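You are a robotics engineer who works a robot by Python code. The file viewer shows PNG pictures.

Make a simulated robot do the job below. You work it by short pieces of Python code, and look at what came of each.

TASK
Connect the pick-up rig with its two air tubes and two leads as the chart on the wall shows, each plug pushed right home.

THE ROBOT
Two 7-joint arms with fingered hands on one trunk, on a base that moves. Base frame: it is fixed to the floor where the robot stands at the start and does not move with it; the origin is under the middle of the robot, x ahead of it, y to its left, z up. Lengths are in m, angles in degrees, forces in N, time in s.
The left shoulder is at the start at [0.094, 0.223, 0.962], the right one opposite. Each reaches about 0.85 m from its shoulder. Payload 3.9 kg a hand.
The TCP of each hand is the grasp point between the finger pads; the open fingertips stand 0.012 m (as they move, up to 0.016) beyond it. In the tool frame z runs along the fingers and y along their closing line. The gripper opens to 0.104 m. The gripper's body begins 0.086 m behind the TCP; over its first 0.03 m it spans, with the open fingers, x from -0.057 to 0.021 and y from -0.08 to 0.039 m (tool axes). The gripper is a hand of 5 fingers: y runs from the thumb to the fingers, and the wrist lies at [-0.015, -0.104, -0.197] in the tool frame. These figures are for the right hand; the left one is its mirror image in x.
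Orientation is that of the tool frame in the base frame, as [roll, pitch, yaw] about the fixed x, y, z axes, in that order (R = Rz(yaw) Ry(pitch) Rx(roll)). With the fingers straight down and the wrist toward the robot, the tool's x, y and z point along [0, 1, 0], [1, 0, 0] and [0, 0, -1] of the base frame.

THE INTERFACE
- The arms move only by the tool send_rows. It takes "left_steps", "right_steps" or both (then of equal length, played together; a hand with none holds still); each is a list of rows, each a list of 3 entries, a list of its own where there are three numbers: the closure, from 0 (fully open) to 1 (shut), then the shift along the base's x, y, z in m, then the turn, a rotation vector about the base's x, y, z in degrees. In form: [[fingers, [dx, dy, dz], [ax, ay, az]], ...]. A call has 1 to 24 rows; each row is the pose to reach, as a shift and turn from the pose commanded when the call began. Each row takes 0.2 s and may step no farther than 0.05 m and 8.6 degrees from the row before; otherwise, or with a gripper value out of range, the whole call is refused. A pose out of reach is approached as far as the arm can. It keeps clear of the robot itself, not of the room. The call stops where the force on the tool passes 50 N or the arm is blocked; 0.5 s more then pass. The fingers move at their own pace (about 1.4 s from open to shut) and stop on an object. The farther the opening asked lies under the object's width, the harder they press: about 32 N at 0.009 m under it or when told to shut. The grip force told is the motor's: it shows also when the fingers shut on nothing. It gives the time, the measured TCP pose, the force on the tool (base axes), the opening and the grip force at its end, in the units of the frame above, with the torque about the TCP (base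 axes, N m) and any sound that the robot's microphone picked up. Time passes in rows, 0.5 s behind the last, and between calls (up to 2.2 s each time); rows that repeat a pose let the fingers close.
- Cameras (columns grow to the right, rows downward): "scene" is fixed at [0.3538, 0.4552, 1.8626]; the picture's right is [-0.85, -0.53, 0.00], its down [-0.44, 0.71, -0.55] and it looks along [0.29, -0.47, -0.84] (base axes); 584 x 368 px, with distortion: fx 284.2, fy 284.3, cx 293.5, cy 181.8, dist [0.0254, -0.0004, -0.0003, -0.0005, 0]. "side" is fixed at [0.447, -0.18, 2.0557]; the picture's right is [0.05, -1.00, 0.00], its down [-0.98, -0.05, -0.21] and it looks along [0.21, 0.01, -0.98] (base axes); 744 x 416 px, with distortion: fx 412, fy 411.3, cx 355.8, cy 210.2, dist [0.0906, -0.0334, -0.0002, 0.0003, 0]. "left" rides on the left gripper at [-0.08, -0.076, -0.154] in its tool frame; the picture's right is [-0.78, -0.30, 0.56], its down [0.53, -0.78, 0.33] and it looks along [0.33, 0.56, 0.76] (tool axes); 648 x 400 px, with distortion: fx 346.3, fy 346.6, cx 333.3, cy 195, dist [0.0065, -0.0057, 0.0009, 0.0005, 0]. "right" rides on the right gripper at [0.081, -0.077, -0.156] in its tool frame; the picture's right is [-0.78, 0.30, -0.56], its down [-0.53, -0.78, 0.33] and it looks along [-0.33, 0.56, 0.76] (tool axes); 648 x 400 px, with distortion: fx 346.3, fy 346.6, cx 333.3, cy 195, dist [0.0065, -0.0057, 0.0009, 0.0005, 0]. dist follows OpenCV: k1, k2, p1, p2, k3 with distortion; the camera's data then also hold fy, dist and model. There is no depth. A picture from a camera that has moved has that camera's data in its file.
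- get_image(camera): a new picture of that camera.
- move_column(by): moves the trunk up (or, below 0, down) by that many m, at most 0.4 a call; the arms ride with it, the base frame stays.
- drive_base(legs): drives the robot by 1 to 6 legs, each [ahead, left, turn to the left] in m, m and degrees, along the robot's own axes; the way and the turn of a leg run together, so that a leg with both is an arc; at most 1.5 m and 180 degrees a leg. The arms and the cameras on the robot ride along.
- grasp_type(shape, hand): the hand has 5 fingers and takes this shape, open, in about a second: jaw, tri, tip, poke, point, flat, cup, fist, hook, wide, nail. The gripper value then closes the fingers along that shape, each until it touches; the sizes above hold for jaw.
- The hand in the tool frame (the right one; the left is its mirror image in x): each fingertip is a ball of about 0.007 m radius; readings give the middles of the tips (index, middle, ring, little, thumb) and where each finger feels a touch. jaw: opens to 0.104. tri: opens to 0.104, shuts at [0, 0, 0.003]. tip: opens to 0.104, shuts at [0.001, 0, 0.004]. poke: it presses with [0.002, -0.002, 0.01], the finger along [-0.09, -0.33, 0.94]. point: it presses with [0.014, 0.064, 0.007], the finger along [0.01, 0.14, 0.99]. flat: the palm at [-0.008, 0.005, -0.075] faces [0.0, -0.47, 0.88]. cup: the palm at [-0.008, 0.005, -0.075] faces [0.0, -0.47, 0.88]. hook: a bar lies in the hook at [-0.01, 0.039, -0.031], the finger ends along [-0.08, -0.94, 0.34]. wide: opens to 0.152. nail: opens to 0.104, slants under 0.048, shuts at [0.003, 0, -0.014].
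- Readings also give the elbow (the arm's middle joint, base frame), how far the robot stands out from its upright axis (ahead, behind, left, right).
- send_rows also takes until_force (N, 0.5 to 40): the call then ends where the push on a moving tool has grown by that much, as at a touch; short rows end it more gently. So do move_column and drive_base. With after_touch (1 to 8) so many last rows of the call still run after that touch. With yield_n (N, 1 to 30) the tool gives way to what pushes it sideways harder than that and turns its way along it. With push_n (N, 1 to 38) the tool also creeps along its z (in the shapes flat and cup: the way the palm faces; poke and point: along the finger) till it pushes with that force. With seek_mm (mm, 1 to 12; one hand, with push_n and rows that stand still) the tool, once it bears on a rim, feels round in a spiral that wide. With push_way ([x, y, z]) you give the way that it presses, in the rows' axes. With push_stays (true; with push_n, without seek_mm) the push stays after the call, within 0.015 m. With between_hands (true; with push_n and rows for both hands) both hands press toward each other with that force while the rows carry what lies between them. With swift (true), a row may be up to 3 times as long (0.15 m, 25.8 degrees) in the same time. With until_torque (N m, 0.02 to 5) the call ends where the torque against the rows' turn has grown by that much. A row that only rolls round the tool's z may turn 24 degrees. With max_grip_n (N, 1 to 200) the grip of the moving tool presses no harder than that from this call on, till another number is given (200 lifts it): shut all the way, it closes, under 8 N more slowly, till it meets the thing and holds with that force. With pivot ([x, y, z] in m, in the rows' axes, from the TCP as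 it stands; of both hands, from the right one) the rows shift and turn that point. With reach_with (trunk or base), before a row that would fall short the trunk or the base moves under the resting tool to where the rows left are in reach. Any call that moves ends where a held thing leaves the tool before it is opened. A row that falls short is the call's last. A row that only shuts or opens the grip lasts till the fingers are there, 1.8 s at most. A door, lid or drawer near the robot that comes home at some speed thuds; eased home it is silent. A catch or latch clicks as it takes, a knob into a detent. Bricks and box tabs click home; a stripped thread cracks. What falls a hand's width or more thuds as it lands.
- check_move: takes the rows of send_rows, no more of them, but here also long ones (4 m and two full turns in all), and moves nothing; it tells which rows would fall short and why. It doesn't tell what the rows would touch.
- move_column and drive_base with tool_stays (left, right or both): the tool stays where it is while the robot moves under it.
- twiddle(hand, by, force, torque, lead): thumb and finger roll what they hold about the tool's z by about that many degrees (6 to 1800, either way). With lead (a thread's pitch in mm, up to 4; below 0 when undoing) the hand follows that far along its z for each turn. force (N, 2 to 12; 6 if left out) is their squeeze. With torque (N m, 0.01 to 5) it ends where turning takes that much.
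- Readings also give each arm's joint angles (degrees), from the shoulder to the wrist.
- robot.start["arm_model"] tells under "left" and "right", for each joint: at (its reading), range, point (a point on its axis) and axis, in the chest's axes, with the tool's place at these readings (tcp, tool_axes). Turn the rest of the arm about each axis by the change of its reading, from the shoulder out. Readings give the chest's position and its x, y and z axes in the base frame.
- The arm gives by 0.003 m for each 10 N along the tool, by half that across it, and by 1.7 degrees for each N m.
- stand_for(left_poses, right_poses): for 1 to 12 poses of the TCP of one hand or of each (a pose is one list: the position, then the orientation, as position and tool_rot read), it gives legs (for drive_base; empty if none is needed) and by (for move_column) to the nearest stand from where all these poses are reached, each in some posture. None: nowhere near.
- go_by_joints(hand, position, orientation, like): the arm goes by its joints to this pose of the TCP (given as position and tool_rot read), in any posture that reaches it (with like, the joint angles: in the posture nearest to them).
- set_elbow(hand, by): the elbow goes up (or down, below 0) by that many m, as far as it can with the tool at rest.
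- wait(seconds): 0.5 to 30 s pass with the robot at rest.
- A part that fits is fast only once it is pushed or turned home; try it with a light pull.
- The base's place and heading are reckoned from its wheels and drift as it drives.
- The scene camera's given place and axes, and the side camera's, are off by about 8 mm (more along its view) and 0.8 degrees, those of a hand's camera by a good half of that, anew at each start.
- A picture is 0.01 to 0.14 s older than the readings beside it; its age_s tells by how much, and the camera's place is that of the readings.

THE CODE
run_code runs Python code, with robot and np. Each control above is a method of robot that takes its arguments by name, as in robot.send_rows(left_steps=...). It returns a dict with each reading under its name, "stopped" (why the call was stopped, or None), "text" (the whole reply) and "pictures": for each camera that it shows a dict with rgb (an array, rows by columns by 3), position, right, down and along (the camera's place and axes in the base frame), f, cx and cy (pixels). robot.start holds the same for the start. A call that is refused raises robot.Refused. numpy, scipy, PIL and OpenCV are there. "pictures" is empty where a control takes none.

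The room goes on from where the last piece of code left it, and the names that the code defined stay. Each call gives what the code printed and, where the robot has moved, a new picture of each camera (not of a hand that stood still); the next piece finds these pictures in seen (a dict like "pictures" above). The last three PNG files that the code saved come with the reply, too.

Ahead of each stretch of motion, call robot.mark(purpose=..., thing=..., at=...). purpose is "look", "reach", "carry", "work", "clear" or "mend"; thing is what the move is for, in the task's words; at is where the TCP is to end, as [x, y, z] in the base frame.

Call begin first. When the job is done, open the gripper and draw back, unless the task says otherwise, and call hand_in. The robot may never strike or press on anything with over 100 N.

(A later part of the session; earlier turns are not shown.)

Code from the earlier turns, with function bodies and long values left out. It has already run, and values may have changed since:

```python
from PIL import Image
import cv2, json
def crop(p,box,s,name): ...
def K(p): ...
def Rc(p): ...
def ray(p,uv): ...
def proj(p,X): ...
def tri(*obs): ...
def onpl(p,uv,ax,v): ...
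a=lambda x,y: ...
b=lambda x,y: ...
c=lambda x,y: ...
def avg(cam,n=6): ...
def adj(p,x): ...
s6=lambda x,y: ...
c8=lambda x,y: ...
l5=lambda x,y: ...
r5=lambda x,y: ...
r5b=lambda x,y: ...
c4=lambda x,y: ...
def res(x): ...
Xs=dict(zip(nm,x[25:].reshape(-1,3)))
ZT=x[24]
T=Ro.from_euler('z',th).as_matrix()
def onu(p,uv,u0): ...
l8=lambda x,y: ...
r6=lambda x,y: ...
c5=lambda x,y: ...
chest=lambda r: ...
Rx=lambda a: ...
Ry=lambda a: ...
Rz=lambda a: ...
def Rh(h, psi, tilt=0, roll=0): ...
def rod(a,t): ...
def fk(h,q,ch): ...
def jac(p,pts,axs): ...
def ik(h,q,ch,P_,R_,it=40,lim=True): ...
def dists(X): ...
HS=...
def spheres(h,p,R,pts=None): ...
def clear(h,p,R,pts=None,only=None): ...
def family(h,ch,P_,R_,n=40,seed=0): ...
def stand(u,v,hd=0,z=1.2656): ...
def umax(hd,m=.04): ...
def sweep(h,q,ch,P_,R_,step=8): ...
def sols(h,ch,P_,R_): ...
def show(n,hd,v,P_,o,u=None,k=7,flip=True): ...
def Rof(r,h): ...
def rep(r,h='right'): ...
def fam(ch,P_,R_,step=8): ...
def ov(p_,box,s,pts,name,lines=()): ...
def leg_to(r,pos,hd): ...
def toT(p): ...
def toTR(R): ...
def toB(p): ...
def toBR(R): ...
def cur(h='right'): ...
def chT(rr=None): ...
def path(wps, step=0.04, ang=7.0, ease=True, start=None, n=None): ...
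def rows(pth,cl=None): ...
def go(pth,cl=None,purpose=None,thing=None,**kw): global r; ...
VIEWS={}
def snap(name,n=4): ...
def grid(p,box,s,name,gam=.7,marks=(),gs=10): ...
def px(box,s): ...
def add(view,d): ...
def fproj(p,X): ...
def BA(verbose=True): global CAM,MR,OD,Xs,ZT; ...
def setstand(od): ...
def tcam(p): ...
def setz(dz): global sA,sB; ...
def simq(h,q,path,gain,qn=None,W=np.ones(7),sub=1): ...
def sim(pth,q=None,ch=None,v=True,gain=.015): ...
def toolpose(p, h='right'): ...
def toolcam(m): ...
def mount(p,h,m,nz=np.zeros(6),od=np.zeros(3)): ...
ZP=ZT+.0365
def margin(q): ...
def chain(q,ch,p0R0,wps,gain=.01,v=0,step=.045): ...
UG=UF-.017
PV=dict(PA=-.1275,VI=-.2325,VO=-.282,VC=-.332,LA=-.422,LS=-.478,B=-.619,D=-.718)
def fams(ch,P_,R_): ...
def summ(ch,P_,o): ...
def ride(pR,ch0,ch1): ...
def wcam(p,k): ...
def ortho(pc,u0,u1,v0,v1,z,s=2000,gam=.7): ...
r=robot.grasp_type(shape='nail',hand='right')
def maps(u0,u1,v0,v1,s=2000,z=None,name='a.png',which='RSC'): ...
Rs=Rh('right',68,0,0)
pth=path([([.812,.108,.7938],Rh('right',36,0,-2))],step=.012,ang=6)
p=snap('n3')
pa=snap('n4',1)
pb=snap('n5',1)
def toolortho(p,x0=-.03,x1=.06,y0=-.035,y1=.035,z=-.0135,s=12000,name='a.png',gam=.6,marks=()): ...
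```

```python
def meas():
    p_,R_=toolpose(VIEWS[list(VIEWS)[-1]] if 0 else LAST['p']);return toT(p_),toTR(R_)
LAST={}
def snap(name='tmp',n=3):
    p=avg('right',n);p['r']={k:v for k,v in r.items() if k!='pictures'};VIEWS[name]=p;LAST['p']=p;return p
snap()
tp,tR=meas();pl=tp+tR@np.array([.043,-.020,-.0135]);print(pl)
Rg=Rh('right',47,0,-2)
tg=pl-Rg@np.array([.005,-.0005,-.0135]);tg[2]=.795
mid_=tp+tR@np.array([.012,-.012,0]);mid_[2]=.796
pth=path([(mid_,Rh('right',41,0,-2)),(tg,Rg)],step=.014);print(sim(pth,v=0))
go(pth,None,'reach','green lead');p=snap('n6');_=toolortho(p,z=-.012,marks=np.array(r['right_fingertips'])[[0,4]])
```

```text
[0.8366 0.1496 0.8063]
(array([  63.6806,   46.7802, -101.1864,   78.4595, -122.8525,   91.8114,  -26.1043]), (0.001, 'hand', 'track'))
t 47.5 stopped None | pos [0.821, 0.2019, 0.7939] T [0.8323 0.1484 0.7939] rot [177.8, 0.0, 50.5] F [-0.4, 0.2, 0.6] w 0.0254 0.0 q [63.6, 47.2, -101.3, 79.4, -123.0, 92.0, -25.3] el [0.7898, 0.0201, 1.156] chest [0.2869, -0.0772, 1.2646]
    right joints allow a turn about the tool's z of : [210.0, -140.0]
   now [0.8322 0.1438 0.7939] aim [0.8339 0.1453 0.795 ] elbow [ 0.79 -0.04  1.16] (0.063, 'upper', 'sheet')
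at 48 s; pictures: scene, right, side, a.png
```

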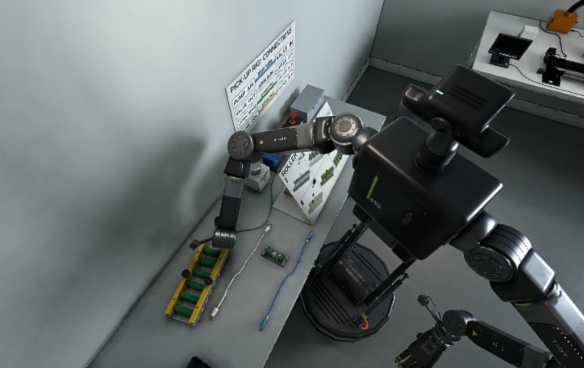

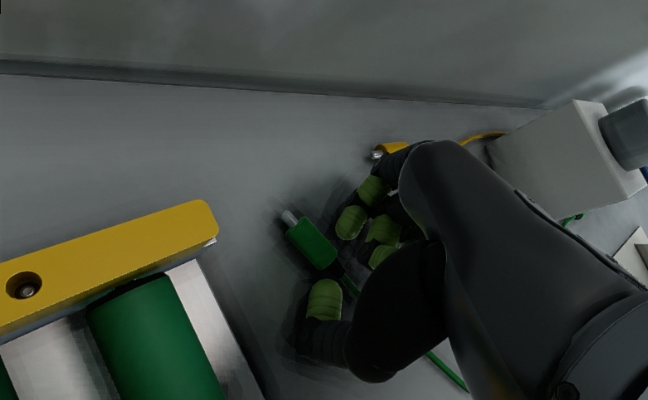

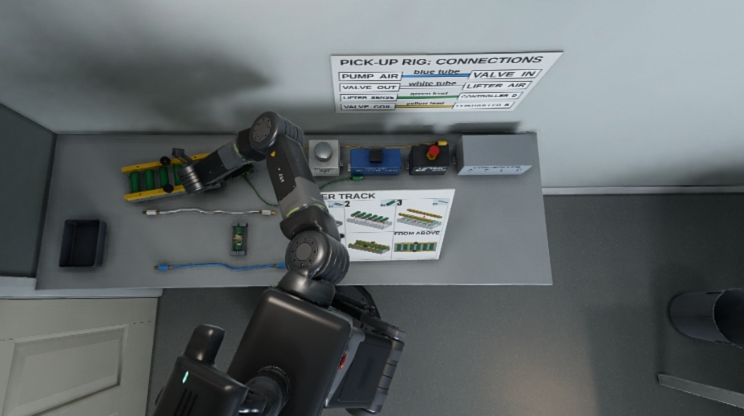

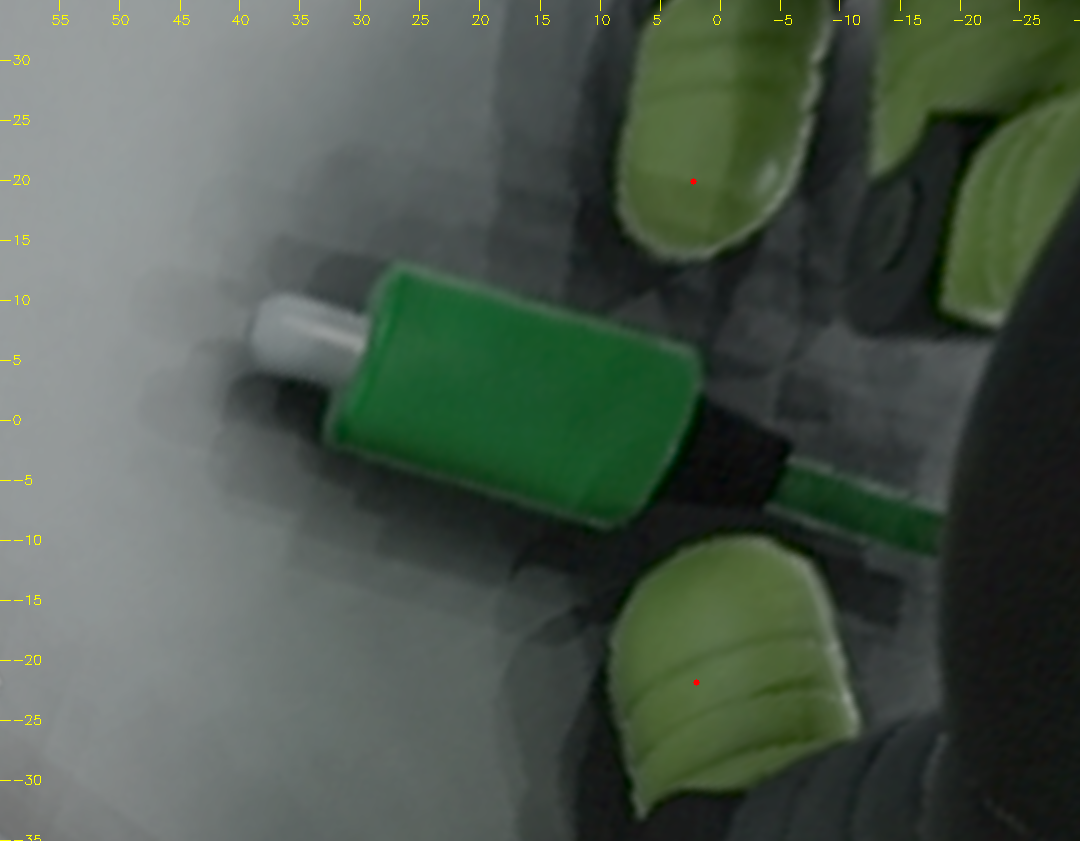

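```python
p2=snap('n7');print(np.abs(p2['rgb'].astype(int)-VIEWS['n6']['rgb']).max(2)[200:290,270:350].max())
tp,tR=meas();pl=tp+tR@np.array([.0165,.002,-.012])
Rg=Rh('right',31,0,-2)
def over(pl,Rg,xo,yo,z):
    t=pl-Rg@np.array([xo,yo,-.013]);t[2]=z;return t
pth=[(over(pl,Rh('right',40,0,-2),.017,.003,.7955),Rh('right',40,0,-2)),(over(pl,Rh('right',33,0,-2),.015,.003,.796),Rh('right',33,0,-2)),(over(pl,Rg,.010,.002,.796),Rg),(over(pl,Rg,.005,.001,.795),Rg)]
go(pth,[.72]*4,'reach','green lead');p=snap('n8');_=toolortho(p,z=-.012,marks=np.array(r['right_fingertips'])[[0,4]])
```

```text
7
t 48.9 stopped None | pos [0.8287, 0.2109, 0.796] T [0.8406 0.1569 0.796 ] rot [177.8, -0.1, 34.8] F [-0.4, 0.2, 0.5] w 0.0293 0.0 q [62.9, 43.0, -97.1, 68.0, -115.4, 95.4, -20.6] el [0.7799, 0.038, 1.1466] chest [0.2868, -0.0771, 1.2646]
    right joints allow a turn about the tool's z of : [200.0, -160.0]
   now [0.8405 0.1523 0.796 ] aim [0.8403 0.153  0.795 ] elbow [ 0.78 -0.02  1.15] (0.052, 'upper', 'sheet')
at 49 s; pictures: scene, right, side, a.png
```

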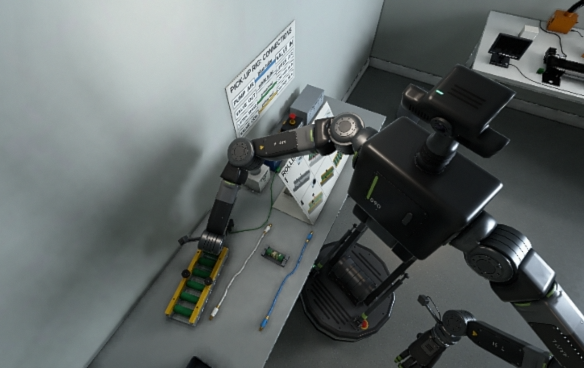

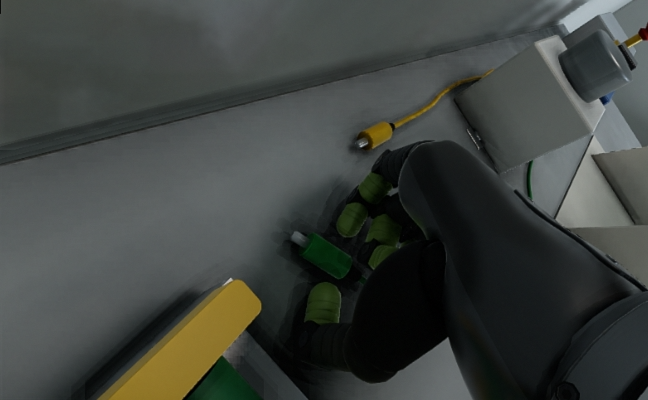

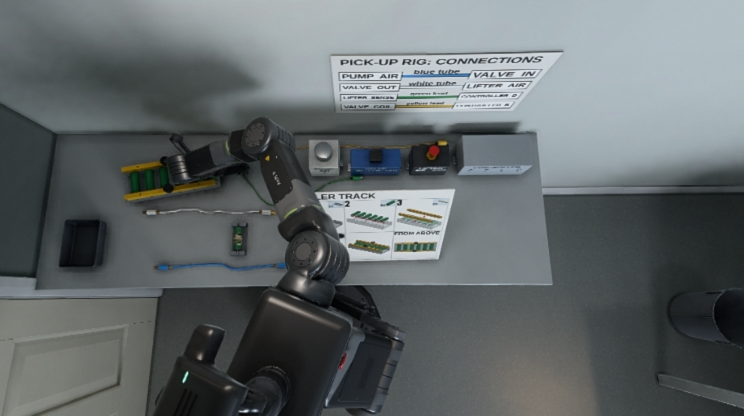

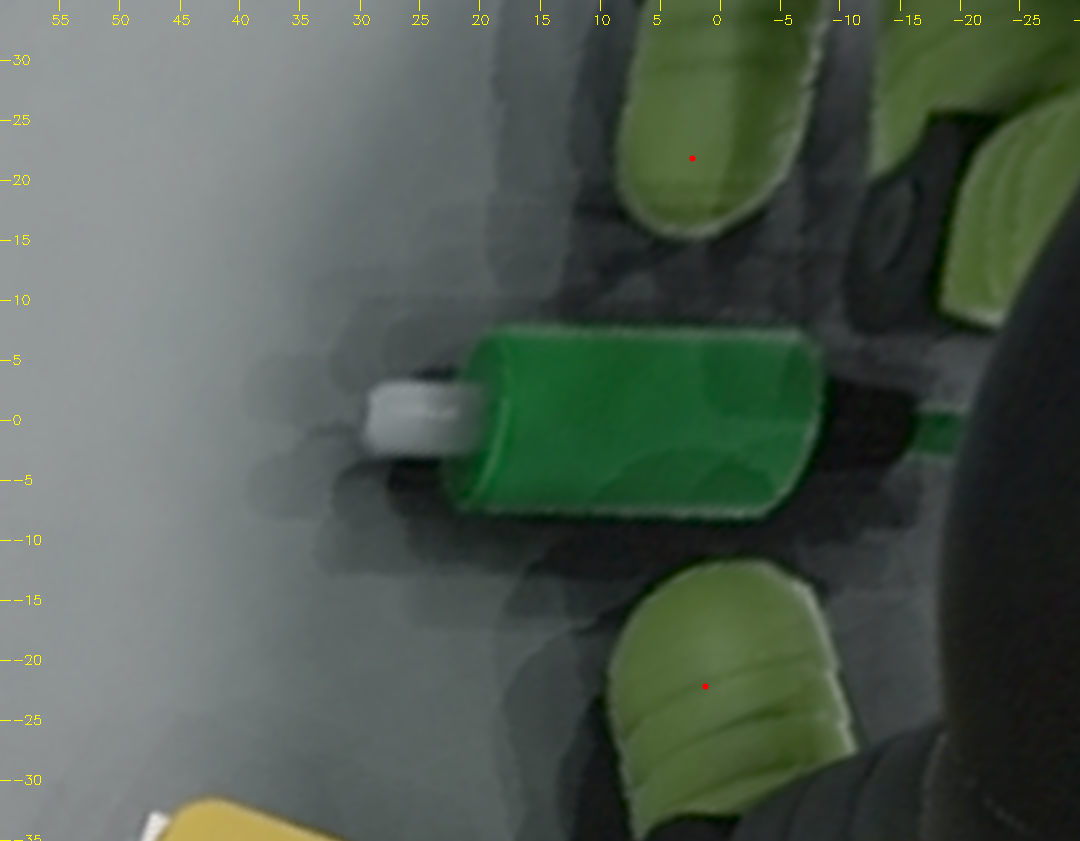

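```python
tp,tR=cur();p1=tp+tR@np.array([.002,0,0]);p1[2]=.7938
go([(p1,tR)]*6,[.76,.76,.76,.76,1,1],'reach','green lead',push_n=3,max_grip_n=7);print(r['right_fingertips'])
i1=toolortho(snap('n9'),z=-.0135,name=None,x1=.04,y0=-.025,y1=.025,marks=np.array(r['right_fingertips'])[[0,4]])
tp,tR=cur()
go([(tp+[0,0,z],tR) for z in(.005,.013,.022,.032,.04)],None,'carry','green lead');print(r['right_fingertips'])
i2=toolortho(snap('n10'),z=-.0135,name=None,x1=.04,y0=-.025,y1=.025,marks=np.array(r['right_fingertips'])[[0,4]])
Image.fromarray(np.vstack([i1,i2])).save('a.png')
```

```text
t 50.6 stopped None | pos [0.8297, 0.213, 0.7929] T [0.8417 0.159  0.7929] rot [177.9, -0.2, 34.9] F [-0.2, -0.5, 2.5] w 0.012 7.3 q [62.7, 42.6, -97.1, 67.0, -115.5, 95.0, -21.0] el [0.7808, 0.039, 1.147] chest [0.2864, -0.0774, 1.2646]
    left_mean force : [-0.18, -0.2, -0.15]
    right_mean force : [-0.16, 0.26, 3.24]
    right_touch : [[0.005, 0.0058, -0.0104], None, None, None, [0.002, -0.0117, -0.0121]]
    right joints allow a turn about the tool's z of : [200.0, -160.0]
   now [0.8416 0.1544 0.7929] aim [0.8422 0.1534 0.7938] elbow [ 0.78 -0.02  1.15] (0.05, 'upper', 'sheet')
[[0.0035, 0.0112, -0.0137], [-0.0091, -0.0044, -0.0467], [-0.0252, -0.0068, -0.0561], [-0.0359, -0.0076, -0.0617], [0.0019, -0.0154, -0.0152]]
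t 52.1 stopped None | pos [0.8306, 0.2118, 0.8311] T [0.8425 0.1577 0.8311] rot [178.0, 0.0, 34.9] F [0.0, 0.4, -0.3] w 0.009 7.1 q [66.1, 46.2, -96.3, 73.6, -114.5, 99.6, -20.1] el [0.7941, 0.0284, 1.1665] chest [0.2869, -0.0772, 1.2646]
    right_touch : [[0.0042, 0.0057, -0.0144], None, None, None, [0.0028, -0.0081, -0.0144]]
    right joints allow a turn about the tool's z of : [200.0, -140.0]
   now [0.8424 0.1531 0.8311] aim [0.8416 0.1544 0.8329] elbow [ 0.79 -0.03  1.17] (0.07, 'upper', 'sheet')
[[0.0035, 0.0106, -0.014], [-0.0087, -0.003, -0.0574], [-0.0255, -0.0051, -0.0643], [-0.0369, -0.0064, -0.0699], [0.003, -0.0137, -0.0162]]
at 52 s; pictures: scene, right, side, a.png
```

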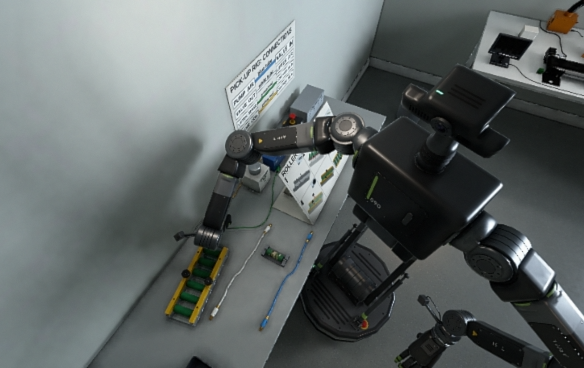

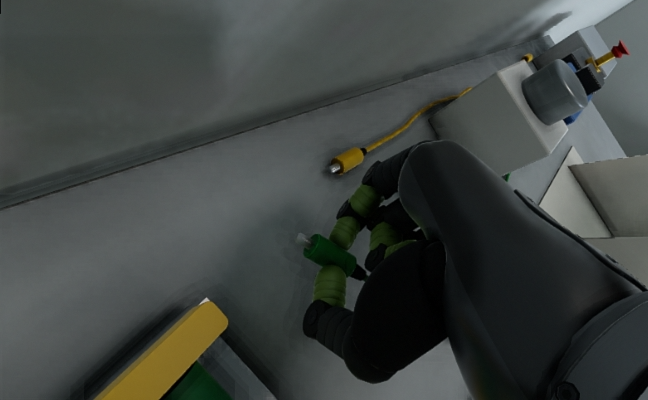

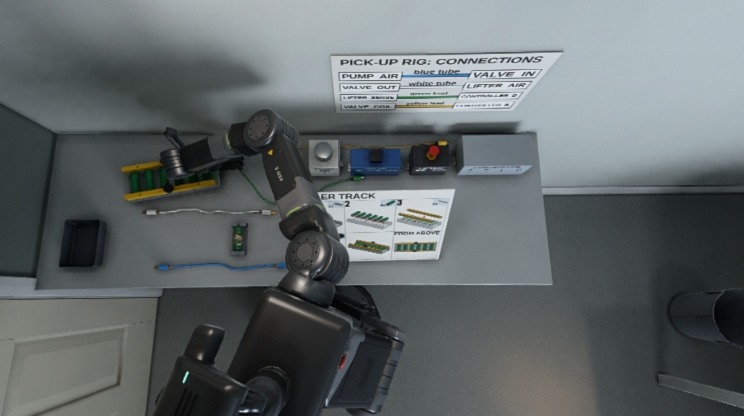

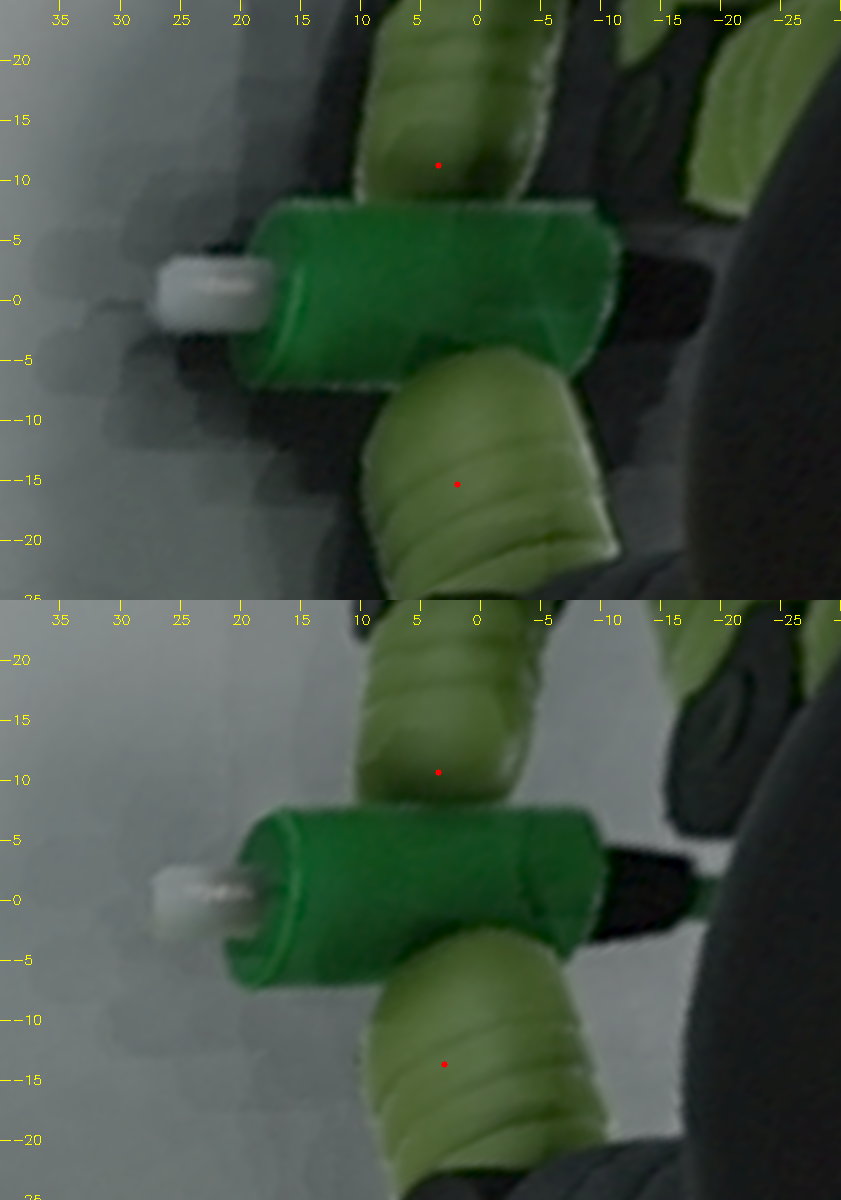

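```python
def inhand(name='tmp',z=-.0145,save=None):
    p=snap(name);im=toolortho(p,z=z,name=save,x1=.042,x0=-.028,y0=-.022,y1=.022,marks=[t for t in (r.get('right_touch') or []) if t]);return im
w1=(np.array([.765,.11,1.262]),Rh('right',88,30,20))
full=path([([.825,.135,.93],Rh('right',55,12,3)),([.79,.115,1.08],Rh('right',78,25,12)),w1],step=.03)
sim(full,v=3)
k=int(np.argmin([abs(p_[2]-1.0) for p_,_ in full]));print(k,len(full))
go(full[:k+1],None,'carry','green lead',max_grip_n=13);print(r['right_fingertips'])
Image.fromarray(np.vstack([i2[:528,:840],inhand('n11')[:528,:840]])).save('a.png')
```

```text
0 [0.84  0.15  0.844] [  67.   49.  -97.   79. -116.   99.  -20.] [ 0.8  -0.04  1.17] (0.011, 'hand', 'track') (0.077, 'upper', 'sheet') 
3 [0.828 0.137 0.917] [  73.   63.  -97.  107. -127.   99.  -21.] [ 0.82 -0.11  1.21] (0.061, 'elbow', 'wall') (0.061, 'elbow', 'wall') 
6 [0.809 0.124 0.997] [  78.   77.  -92.  126. -130.   96.  -30.] [ 0.83 -0.18  1.24] (0.056, 'elbow', 'wall') (0.056, 'elbow', 'wall') 
9 [0.79  0.115 1.081] [  84.   89.  -83.  136. -123.   91.  -43.] [ 0.82 -0.25  1.26] (0.069, 'elbow', 'wall') (0.069, 'elbow', 'wall') 
12 [0.776 0.112 1.164] [  91.   90.  -70.  135. -106.   97.  -51.] [ 0.81 -0.26  1.27] (0.072, 'elbow', 'wall') (0.072, 'elbow', 'wall') 
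15 [0.766 0.11  1.249] [ 98.  86. -59. 128. -93. 106. -58.] [ 0.82 -0.24  1.28] (0.066, 'elbow', 'wall') (0.066, 'elbow', 'wall') 
16 [0.765 0.11  1.262] [ 99.  85. -57. 126. -92. 107. -59.] [ 0.82 -0.23  1.28] (0.065, 'elbow', 'wall') (0.065, 'elbow', 'wall') 
6 17
t 54.7 stopped None | pos [0.7969, 0.1797, 0.9978] T [0.8068 0.1278 0.9978] rot [-172.0, -17.2, 66.2] F [-0.8, 0.5, -0.1] w 0.0076 12.5 q [79.0, 76.9, -92.6, 126.4, -129.3, 96.8, -29.2] el [0.8385, -0.1218, 1.2504] chest [0.2867, -0.0775, 1.2647]
    right_touch : [[0.0044, 0.0057, -0.0126], None, None, None, [0.0041, -0.0081, -0.0141]]
    right joints allow a turn about the tool's z of : [240.0, -110.0]
   now [0.8067 0.1232 0.9978] aim [0.8091 0.1242 0.9968] elbow [ 0.83 -0.18  1.25] (0.057, 'elbow', 'wall')
[[0.0047, 0.0092, -0.0143], [-0.0087, -0.003, -0.0574], [-0.0255, -0.0051, -0.0643], [-0.0371, -0.0051, -0.07], [0.003, -0.0134, -0.0151]]
at 55 s; pictures: scene, right, side, a.png
```

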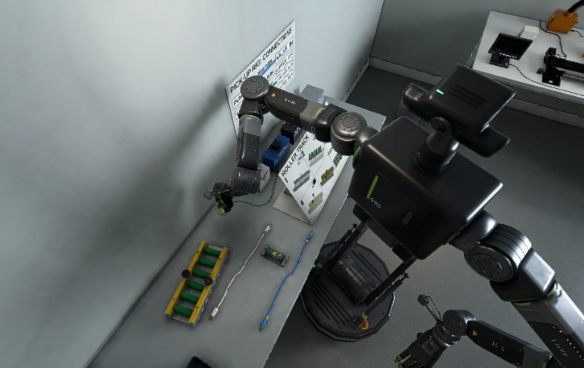

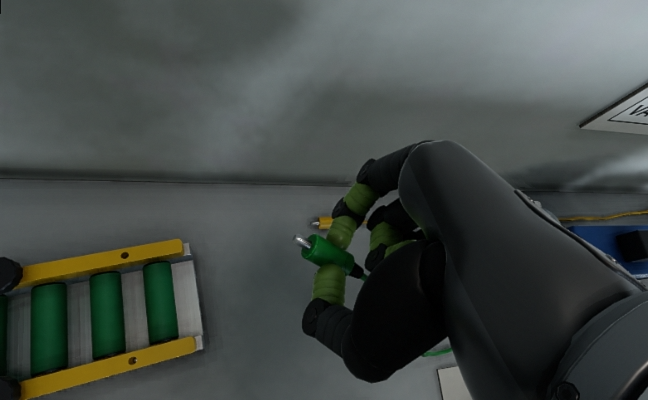

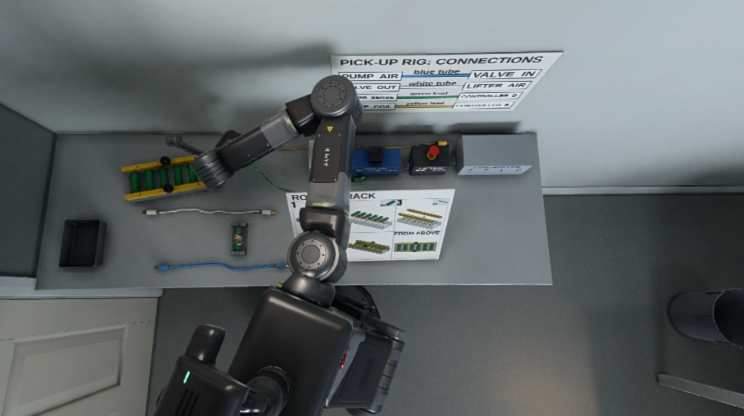

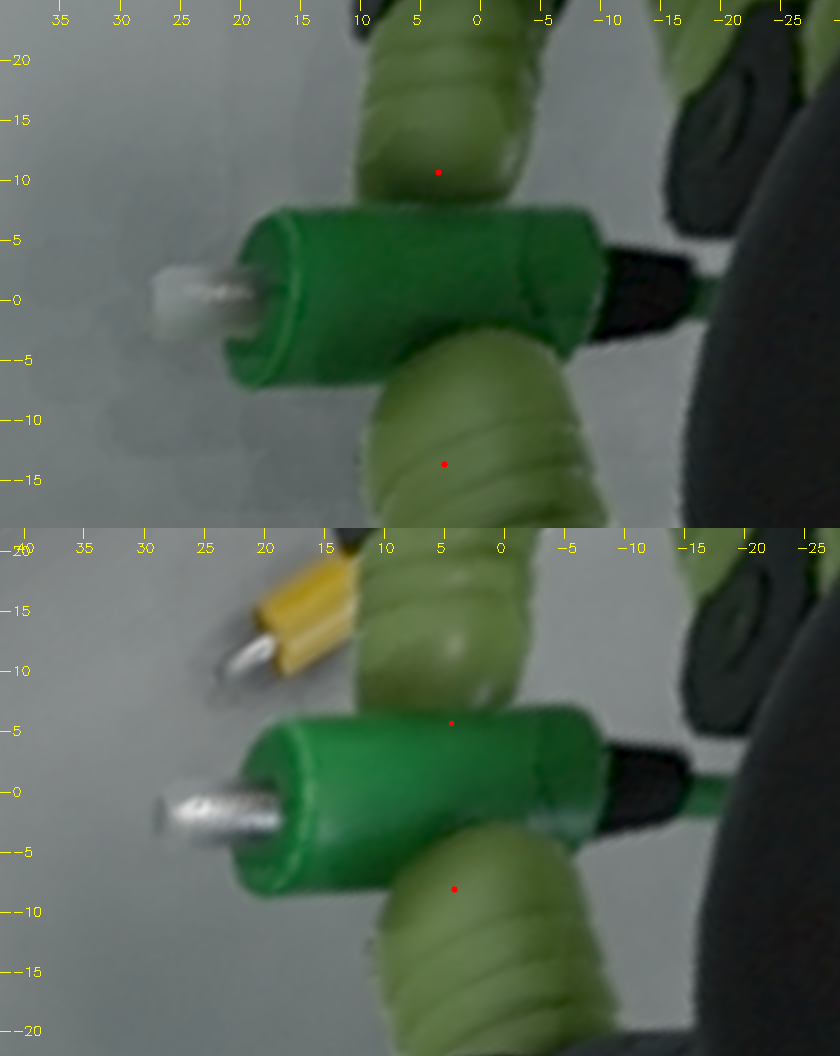

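```python
pth=path([([.79,.115,1.08],Rh('right',78,25,12)),w1],step=.03)
go(pth,None,'carry','green lead');print(r['right_fingertips'])
Image.fromarray(np.vstack([toolortho(VIEWS['n11'],z=-.0145,name=None,x1=.042,x0=-.028,y0=-.022,y1=.022),inhand('n12')])).save('a.png')
crop(avg('scene'),(150,80,340,260),5,'b.png')
```

```text
t 57.1 stopped None | pos [0.7573, 0.1636, 1.2637] T [0.7663 0.1143 1.2637] rot [-157.0, -28.1, 80.4] F [0.5, -0.1, 0.2] w 0.0075 13.8 q [102.4, 85.1, -60.6, 125.9, -91.6, 107.0, -58.7] el [0.833, -0.1733, 1.2855] chest [0.2867, -0.0779, 1.2647]
    right_touch : [[0.0048, 0.0056, -0.0134], None, None, None, [0.0044, -0.0075, -0.0143]]
    right joints allow a turn about the tool's z of : [260.0, -90.0]
   now [0.7662 0.1096 1.2637] aim [0.765 0.11  1.262] elbow [ 0.82 -0.23  1.28] (0.066, 'elbow', 'wall')
[[0.0047, 0.0092, -0.0143], [-0.0087, -0.003, -0.0574], [-0.0255, -0.0051, -0.0643], [-0.0371, -0.0051, -0.07], [0.0036, -0.013, -0.0153]]
at 58 s; pictures: scene, right, side, a.png, b.png
```

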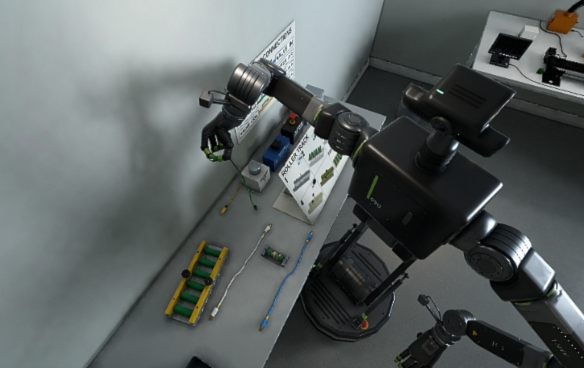

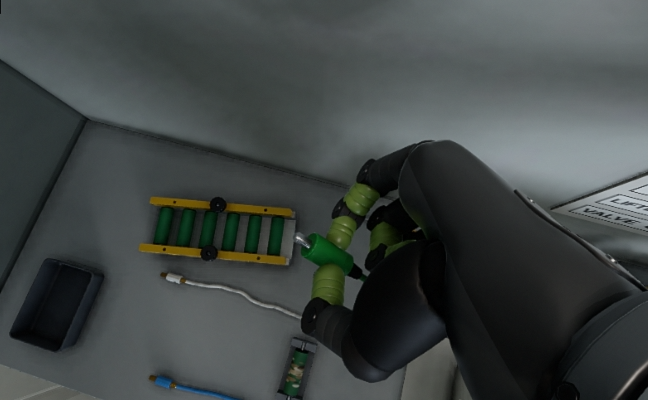

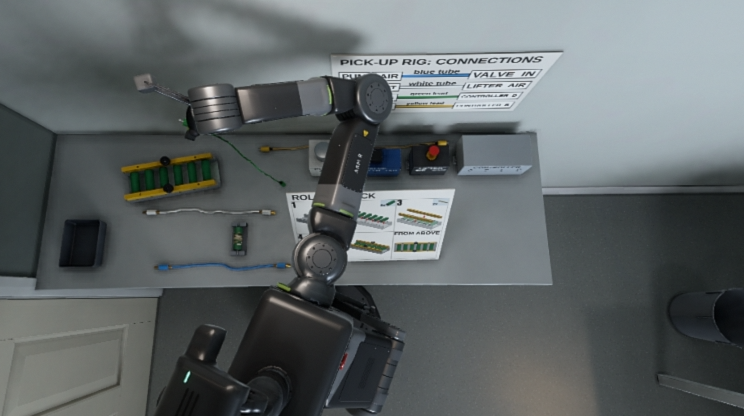

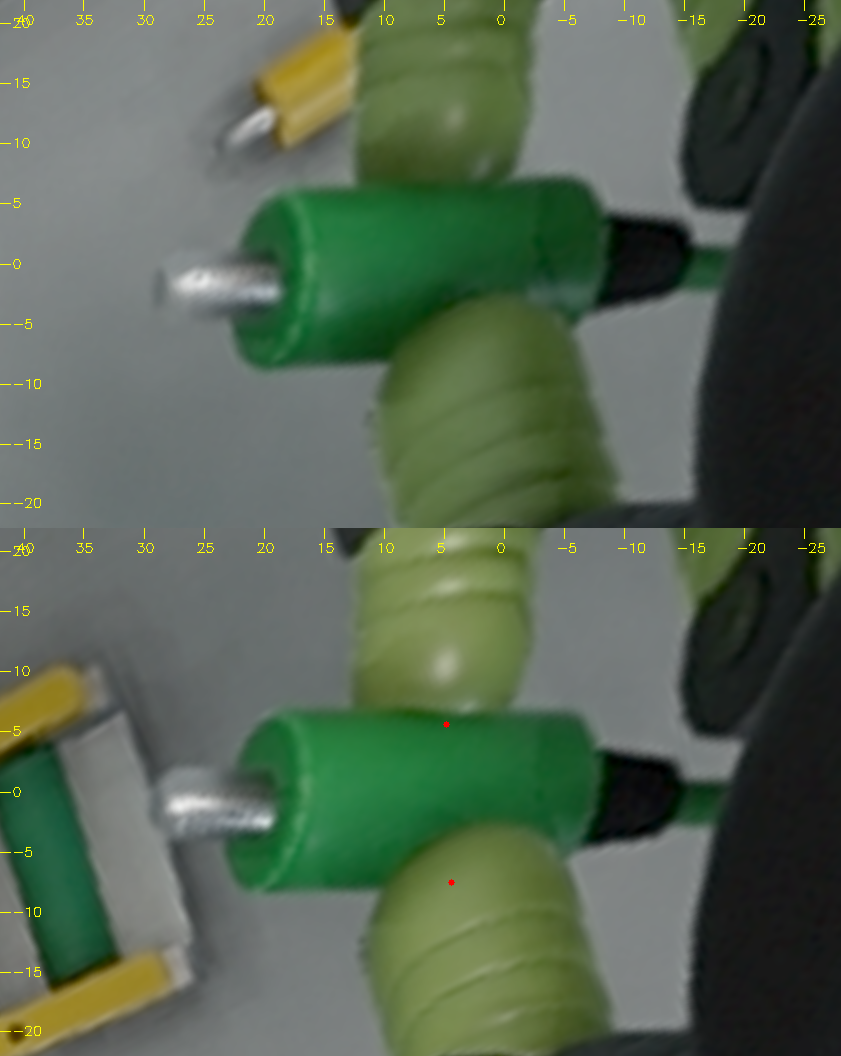

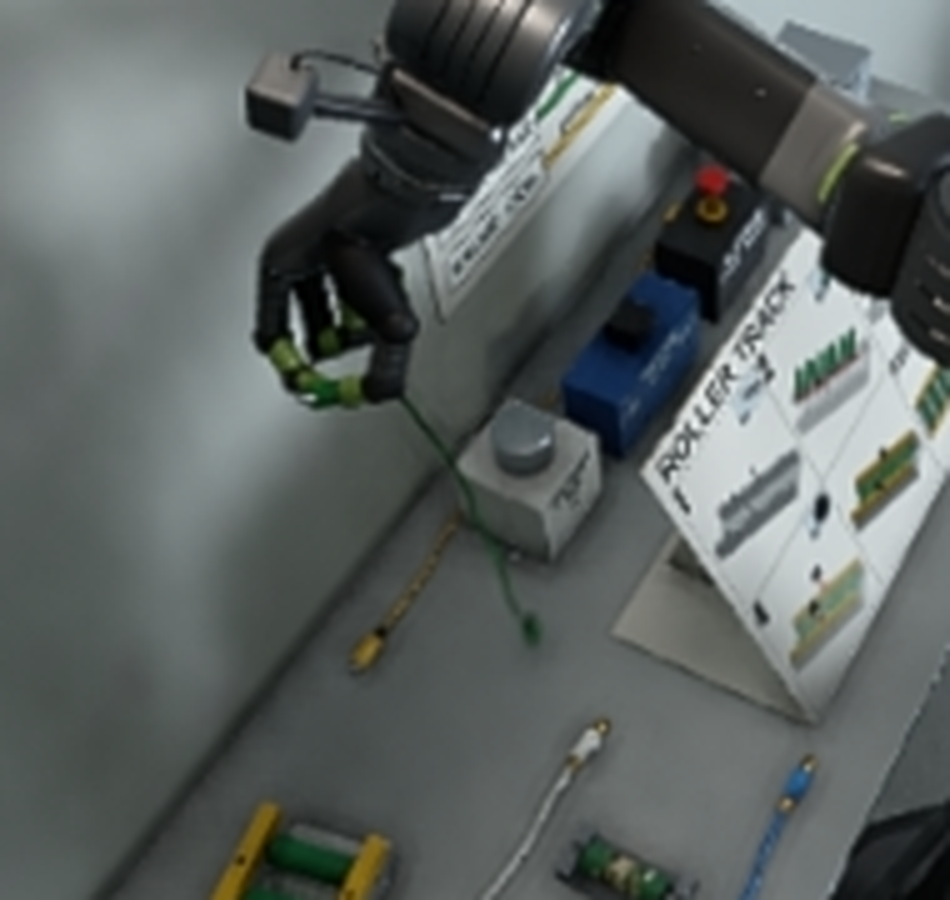

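```python
Sx=wcam(avg('side',2),'S');Cx=wcam(avg('scene',2),'C')
Image.fromarray(np.hstack([np.array(Image.fromarray(Sx['rgb']).crop((260,160,300,200)).resize((400,400),Image.BICUBIC)),np.array(Image.fromarray(Cx['rgb']).crop((236,185,276,225)).resize((400,400),Image.BICUBIC))])).save('a.png')
hp=tri((Sx,(282,183)),(Cx,(255.7,205.3)));print(hp)
def baseT(rr=None):
    x0,y0,h0=(rr or r)['robot x, y, heading'];p_=toT([x0,y0,0]);d_=toTR(Rz(h0));return p_[0],p_[1],np.degrees(np.arctan2(d_[1,0],d_[0,0]))
def legs_for(stands):
    st=list(r['robot x, y, heading']);out=[]
    for u,v,hd in stands:
        pb=toB([u,v,0]);d_=toBR(Rz(hd));hb=np.degrees(np.arctan2(d_[1,0],d_[0,0]))
        out.append(leg_to({'robot x, y, heading':st},pb,hb));st=[pb[0],pb[1],hb]
    return out
b0=baseT();print(b0)
rel=Rz(-b0[2])@(hp[0]-[b0[0],b0[1],0]);print(rel)
sts=[]
for hd,tg_ in[(49,(.765,-.22)),(30,(.765,-.48)),(12,(.715,-.715))]:
    o=Rz(hd)@rel;sts.append((tg_[0]-o[0],tg_[1]-o[1],hd));print(sts[-1],umax(hd))
print(legs_for(sts))
lp=Rz(-b0[2])@(toT(r['left_position'])-[b0[0],b0[1],0]);print('left hand',lp,Rz(12)@(lp+[.075,0,0])+[sts[-1][0],sts[-1][1],0])
chR=stand(*sts[-1]);st=ride(cur(),chT(),chR);print(st[0])
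for ro in(20,30):print(summ(chR,[UG,PV['LS'],ZP-.014],(0,-5,ro)))
print('D',summ(chR,[UG,PV['D'],ZP-.014],(0,-5,0)));print('tRf',summ(chR,[.71,-.71,.794],(-90,0,-2)))
```

```text
(array([0.771 , 0.0007, 0.8458]), [0.0002, 0.0002])
(np.float64(0.2945971443716653), np.float64(-0.06988584034420466), np.float64(67.97237134456364))
[ 0.2441 -0.4152  0.8458]
(np.float64(0.29152919497976976), np.float64(-0.1318669273120212), 49) 0.30564539341141933
(np.float64(0.34601788067107375), np.float64(-0.24252152646909053), 30) 0.33035898384862245
(np.float64(0.3899092093203432), np.float64(-0.3596719550567321), 12) 0.36384557616433905
[[-0.05469291410350668, -0.029918800512372182, -18.97237134456364], [-0.028470442151162206, -0.1205946753687774, -19.0], [-0.001011026113315535, -0.12561452464601333, -17.999999999999996]]
left hand [0.1366 0.3117 0.7479] [ 0.5321 -0.0108  0.7479]
[ 0.8106 -0.6488  1.2646]
 | mid [  63.   41.  -96.  101. -115.   89.  -15.] 0.055 s140 q3=-83 0.052 ok (-142, -51)
 | mid [  58.   47.  -90.  104. -116.   81.  -21.] 0.063 s140 q3=-83 0.062 ok (-143, -27)
D  | mid [  46.   63.  -80.  102. -134.   99.  -34.] 0.099 s140 q3=-80 0.099 ok (-145, -26)
tRf  | mid [ 37.  65. -71.  88. -89.  93.  32.] 0.065 s140 q3=-87 0.065 ok (-146, -28)
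at 61 s; pictures: a.png
```

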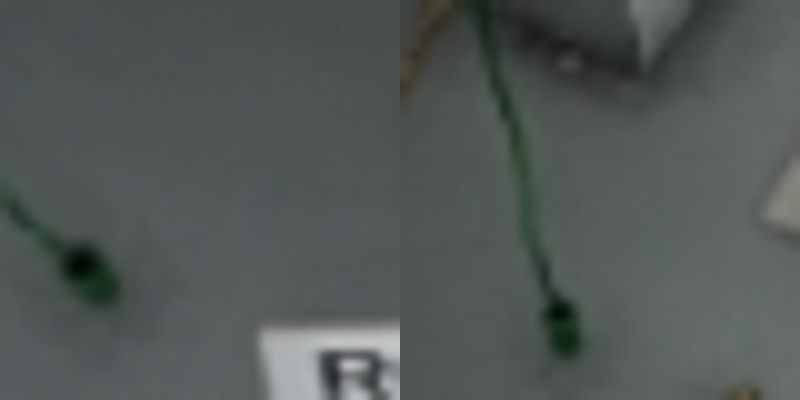

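```python
sts=[(.287,-.20,47),(.322,-.405,25)]
lg=legs_for(sts);print(lg)
st=ride(cur(),chT(),stand(*sts[-1]))
robot.mark(purpose='carry',thing='green lead',at=[float(k) for k in toB(st[0]).round(3)])
r=robot.drive_base(legs=lg);rep(r);print(baseT(),cur()[0])
inhand('h1',save='a.png');p=VIEWS['h1'];pc=tcam(p)
CORN=['pTFL','pTFR','pTBL','pBFL','vTFL','vTFR','vTBL','vBFL','lTFL','lBFL','cTFL','cTFR','cTBL','cTBR','cBFL','shTL','shTR','shBR','tabFR','red','chBR','plate']
def marks(pc): return [fproj(pc,T.T@Xs[n])[0] for n in CORN if (T.T@Xs[n]-pc['position'])@pc['along']>.03]
grid(p,(0,0,648,400),2.3,'b.png',marks=marks(pc),gs=20)
```

```text
[[-0.11444161335417952, -0.06388641818210414, -20.972371344563633], [-0.09274910146251922, -0.1875711174794654, -22.0]]
t 64.3 stopped None | pos [0.821, -0.5471, 1.2611] T [ 0.7839 -0.599   1.2611] rot [-156.9, -28.0, 36.5] F [-0.2, 0.3, -0.1] w 0.0075 12.8 q [102.3, 85.3, -60.6, 125.9, -91.7, 106.9, -58.8] el [0.6418, -0.8408, 1.2841] chest [0.3131, -0.3971, 1.2639]
    right_touch : [[0.0051, 0.0057, -0.013], None, None, None, [0.0043, -0.0076, -0.0141]]
(np.float64(0.31589043598271344), np.float64(-0.40730918828024604), np.float64(24.272371344563638)) [ 0.7848 -0.6037  1.2611]
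at 65 s; pictures: scene, right, left, side, a.png, b.png
```

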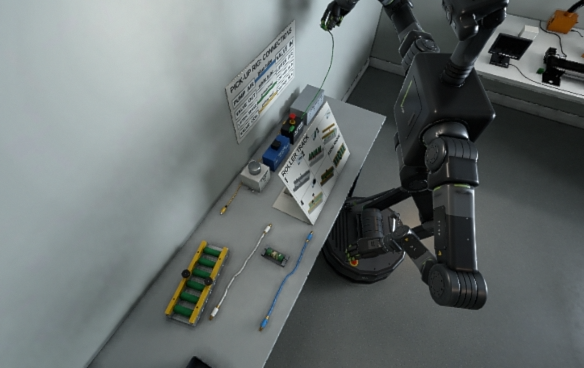

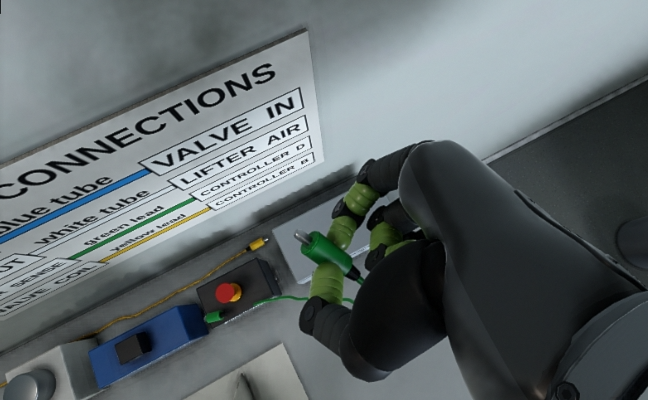

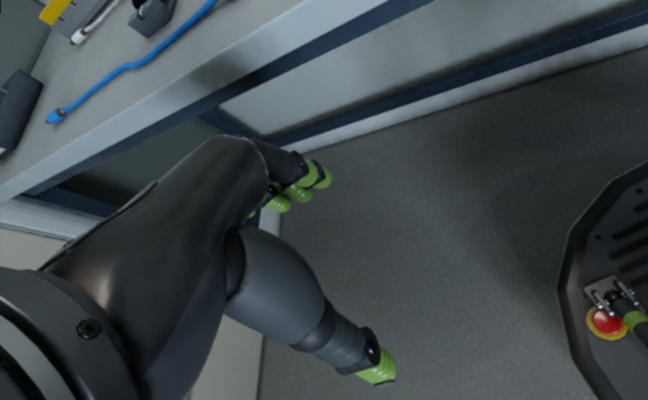

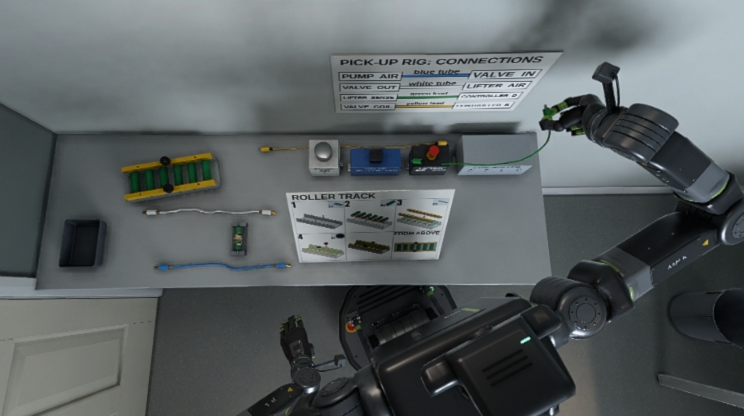

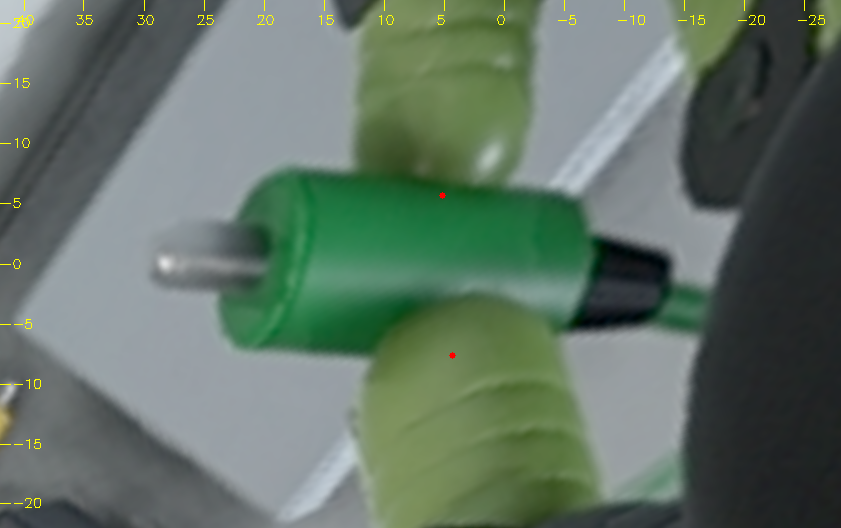

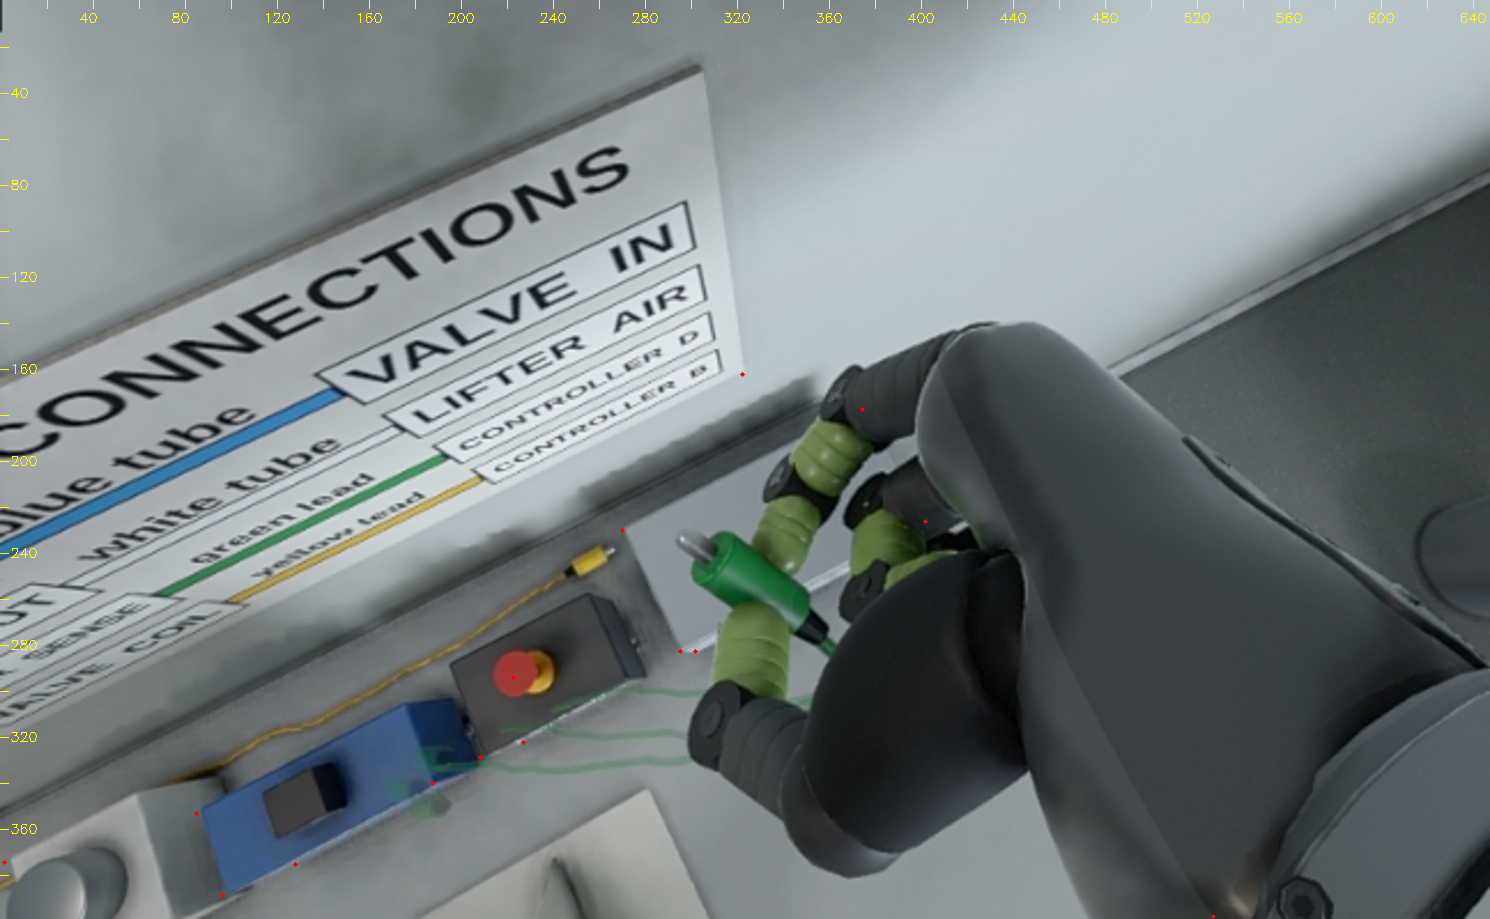

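```python
ims=[]
for i in range(8):
    q_=robot.get_image(camera='side');ims.append(q_['pictures']['side']['rgb'][90:260,380:600])
print(q_['text'])
Image.fromarray(np.vstack([np.hstack(ims[:4]),np.hstack(ims[4:])])).resize((1584,612),Image.BICUBIC).save('a.png')
```

```text
taken
at 66 s; pictures: a.png
```

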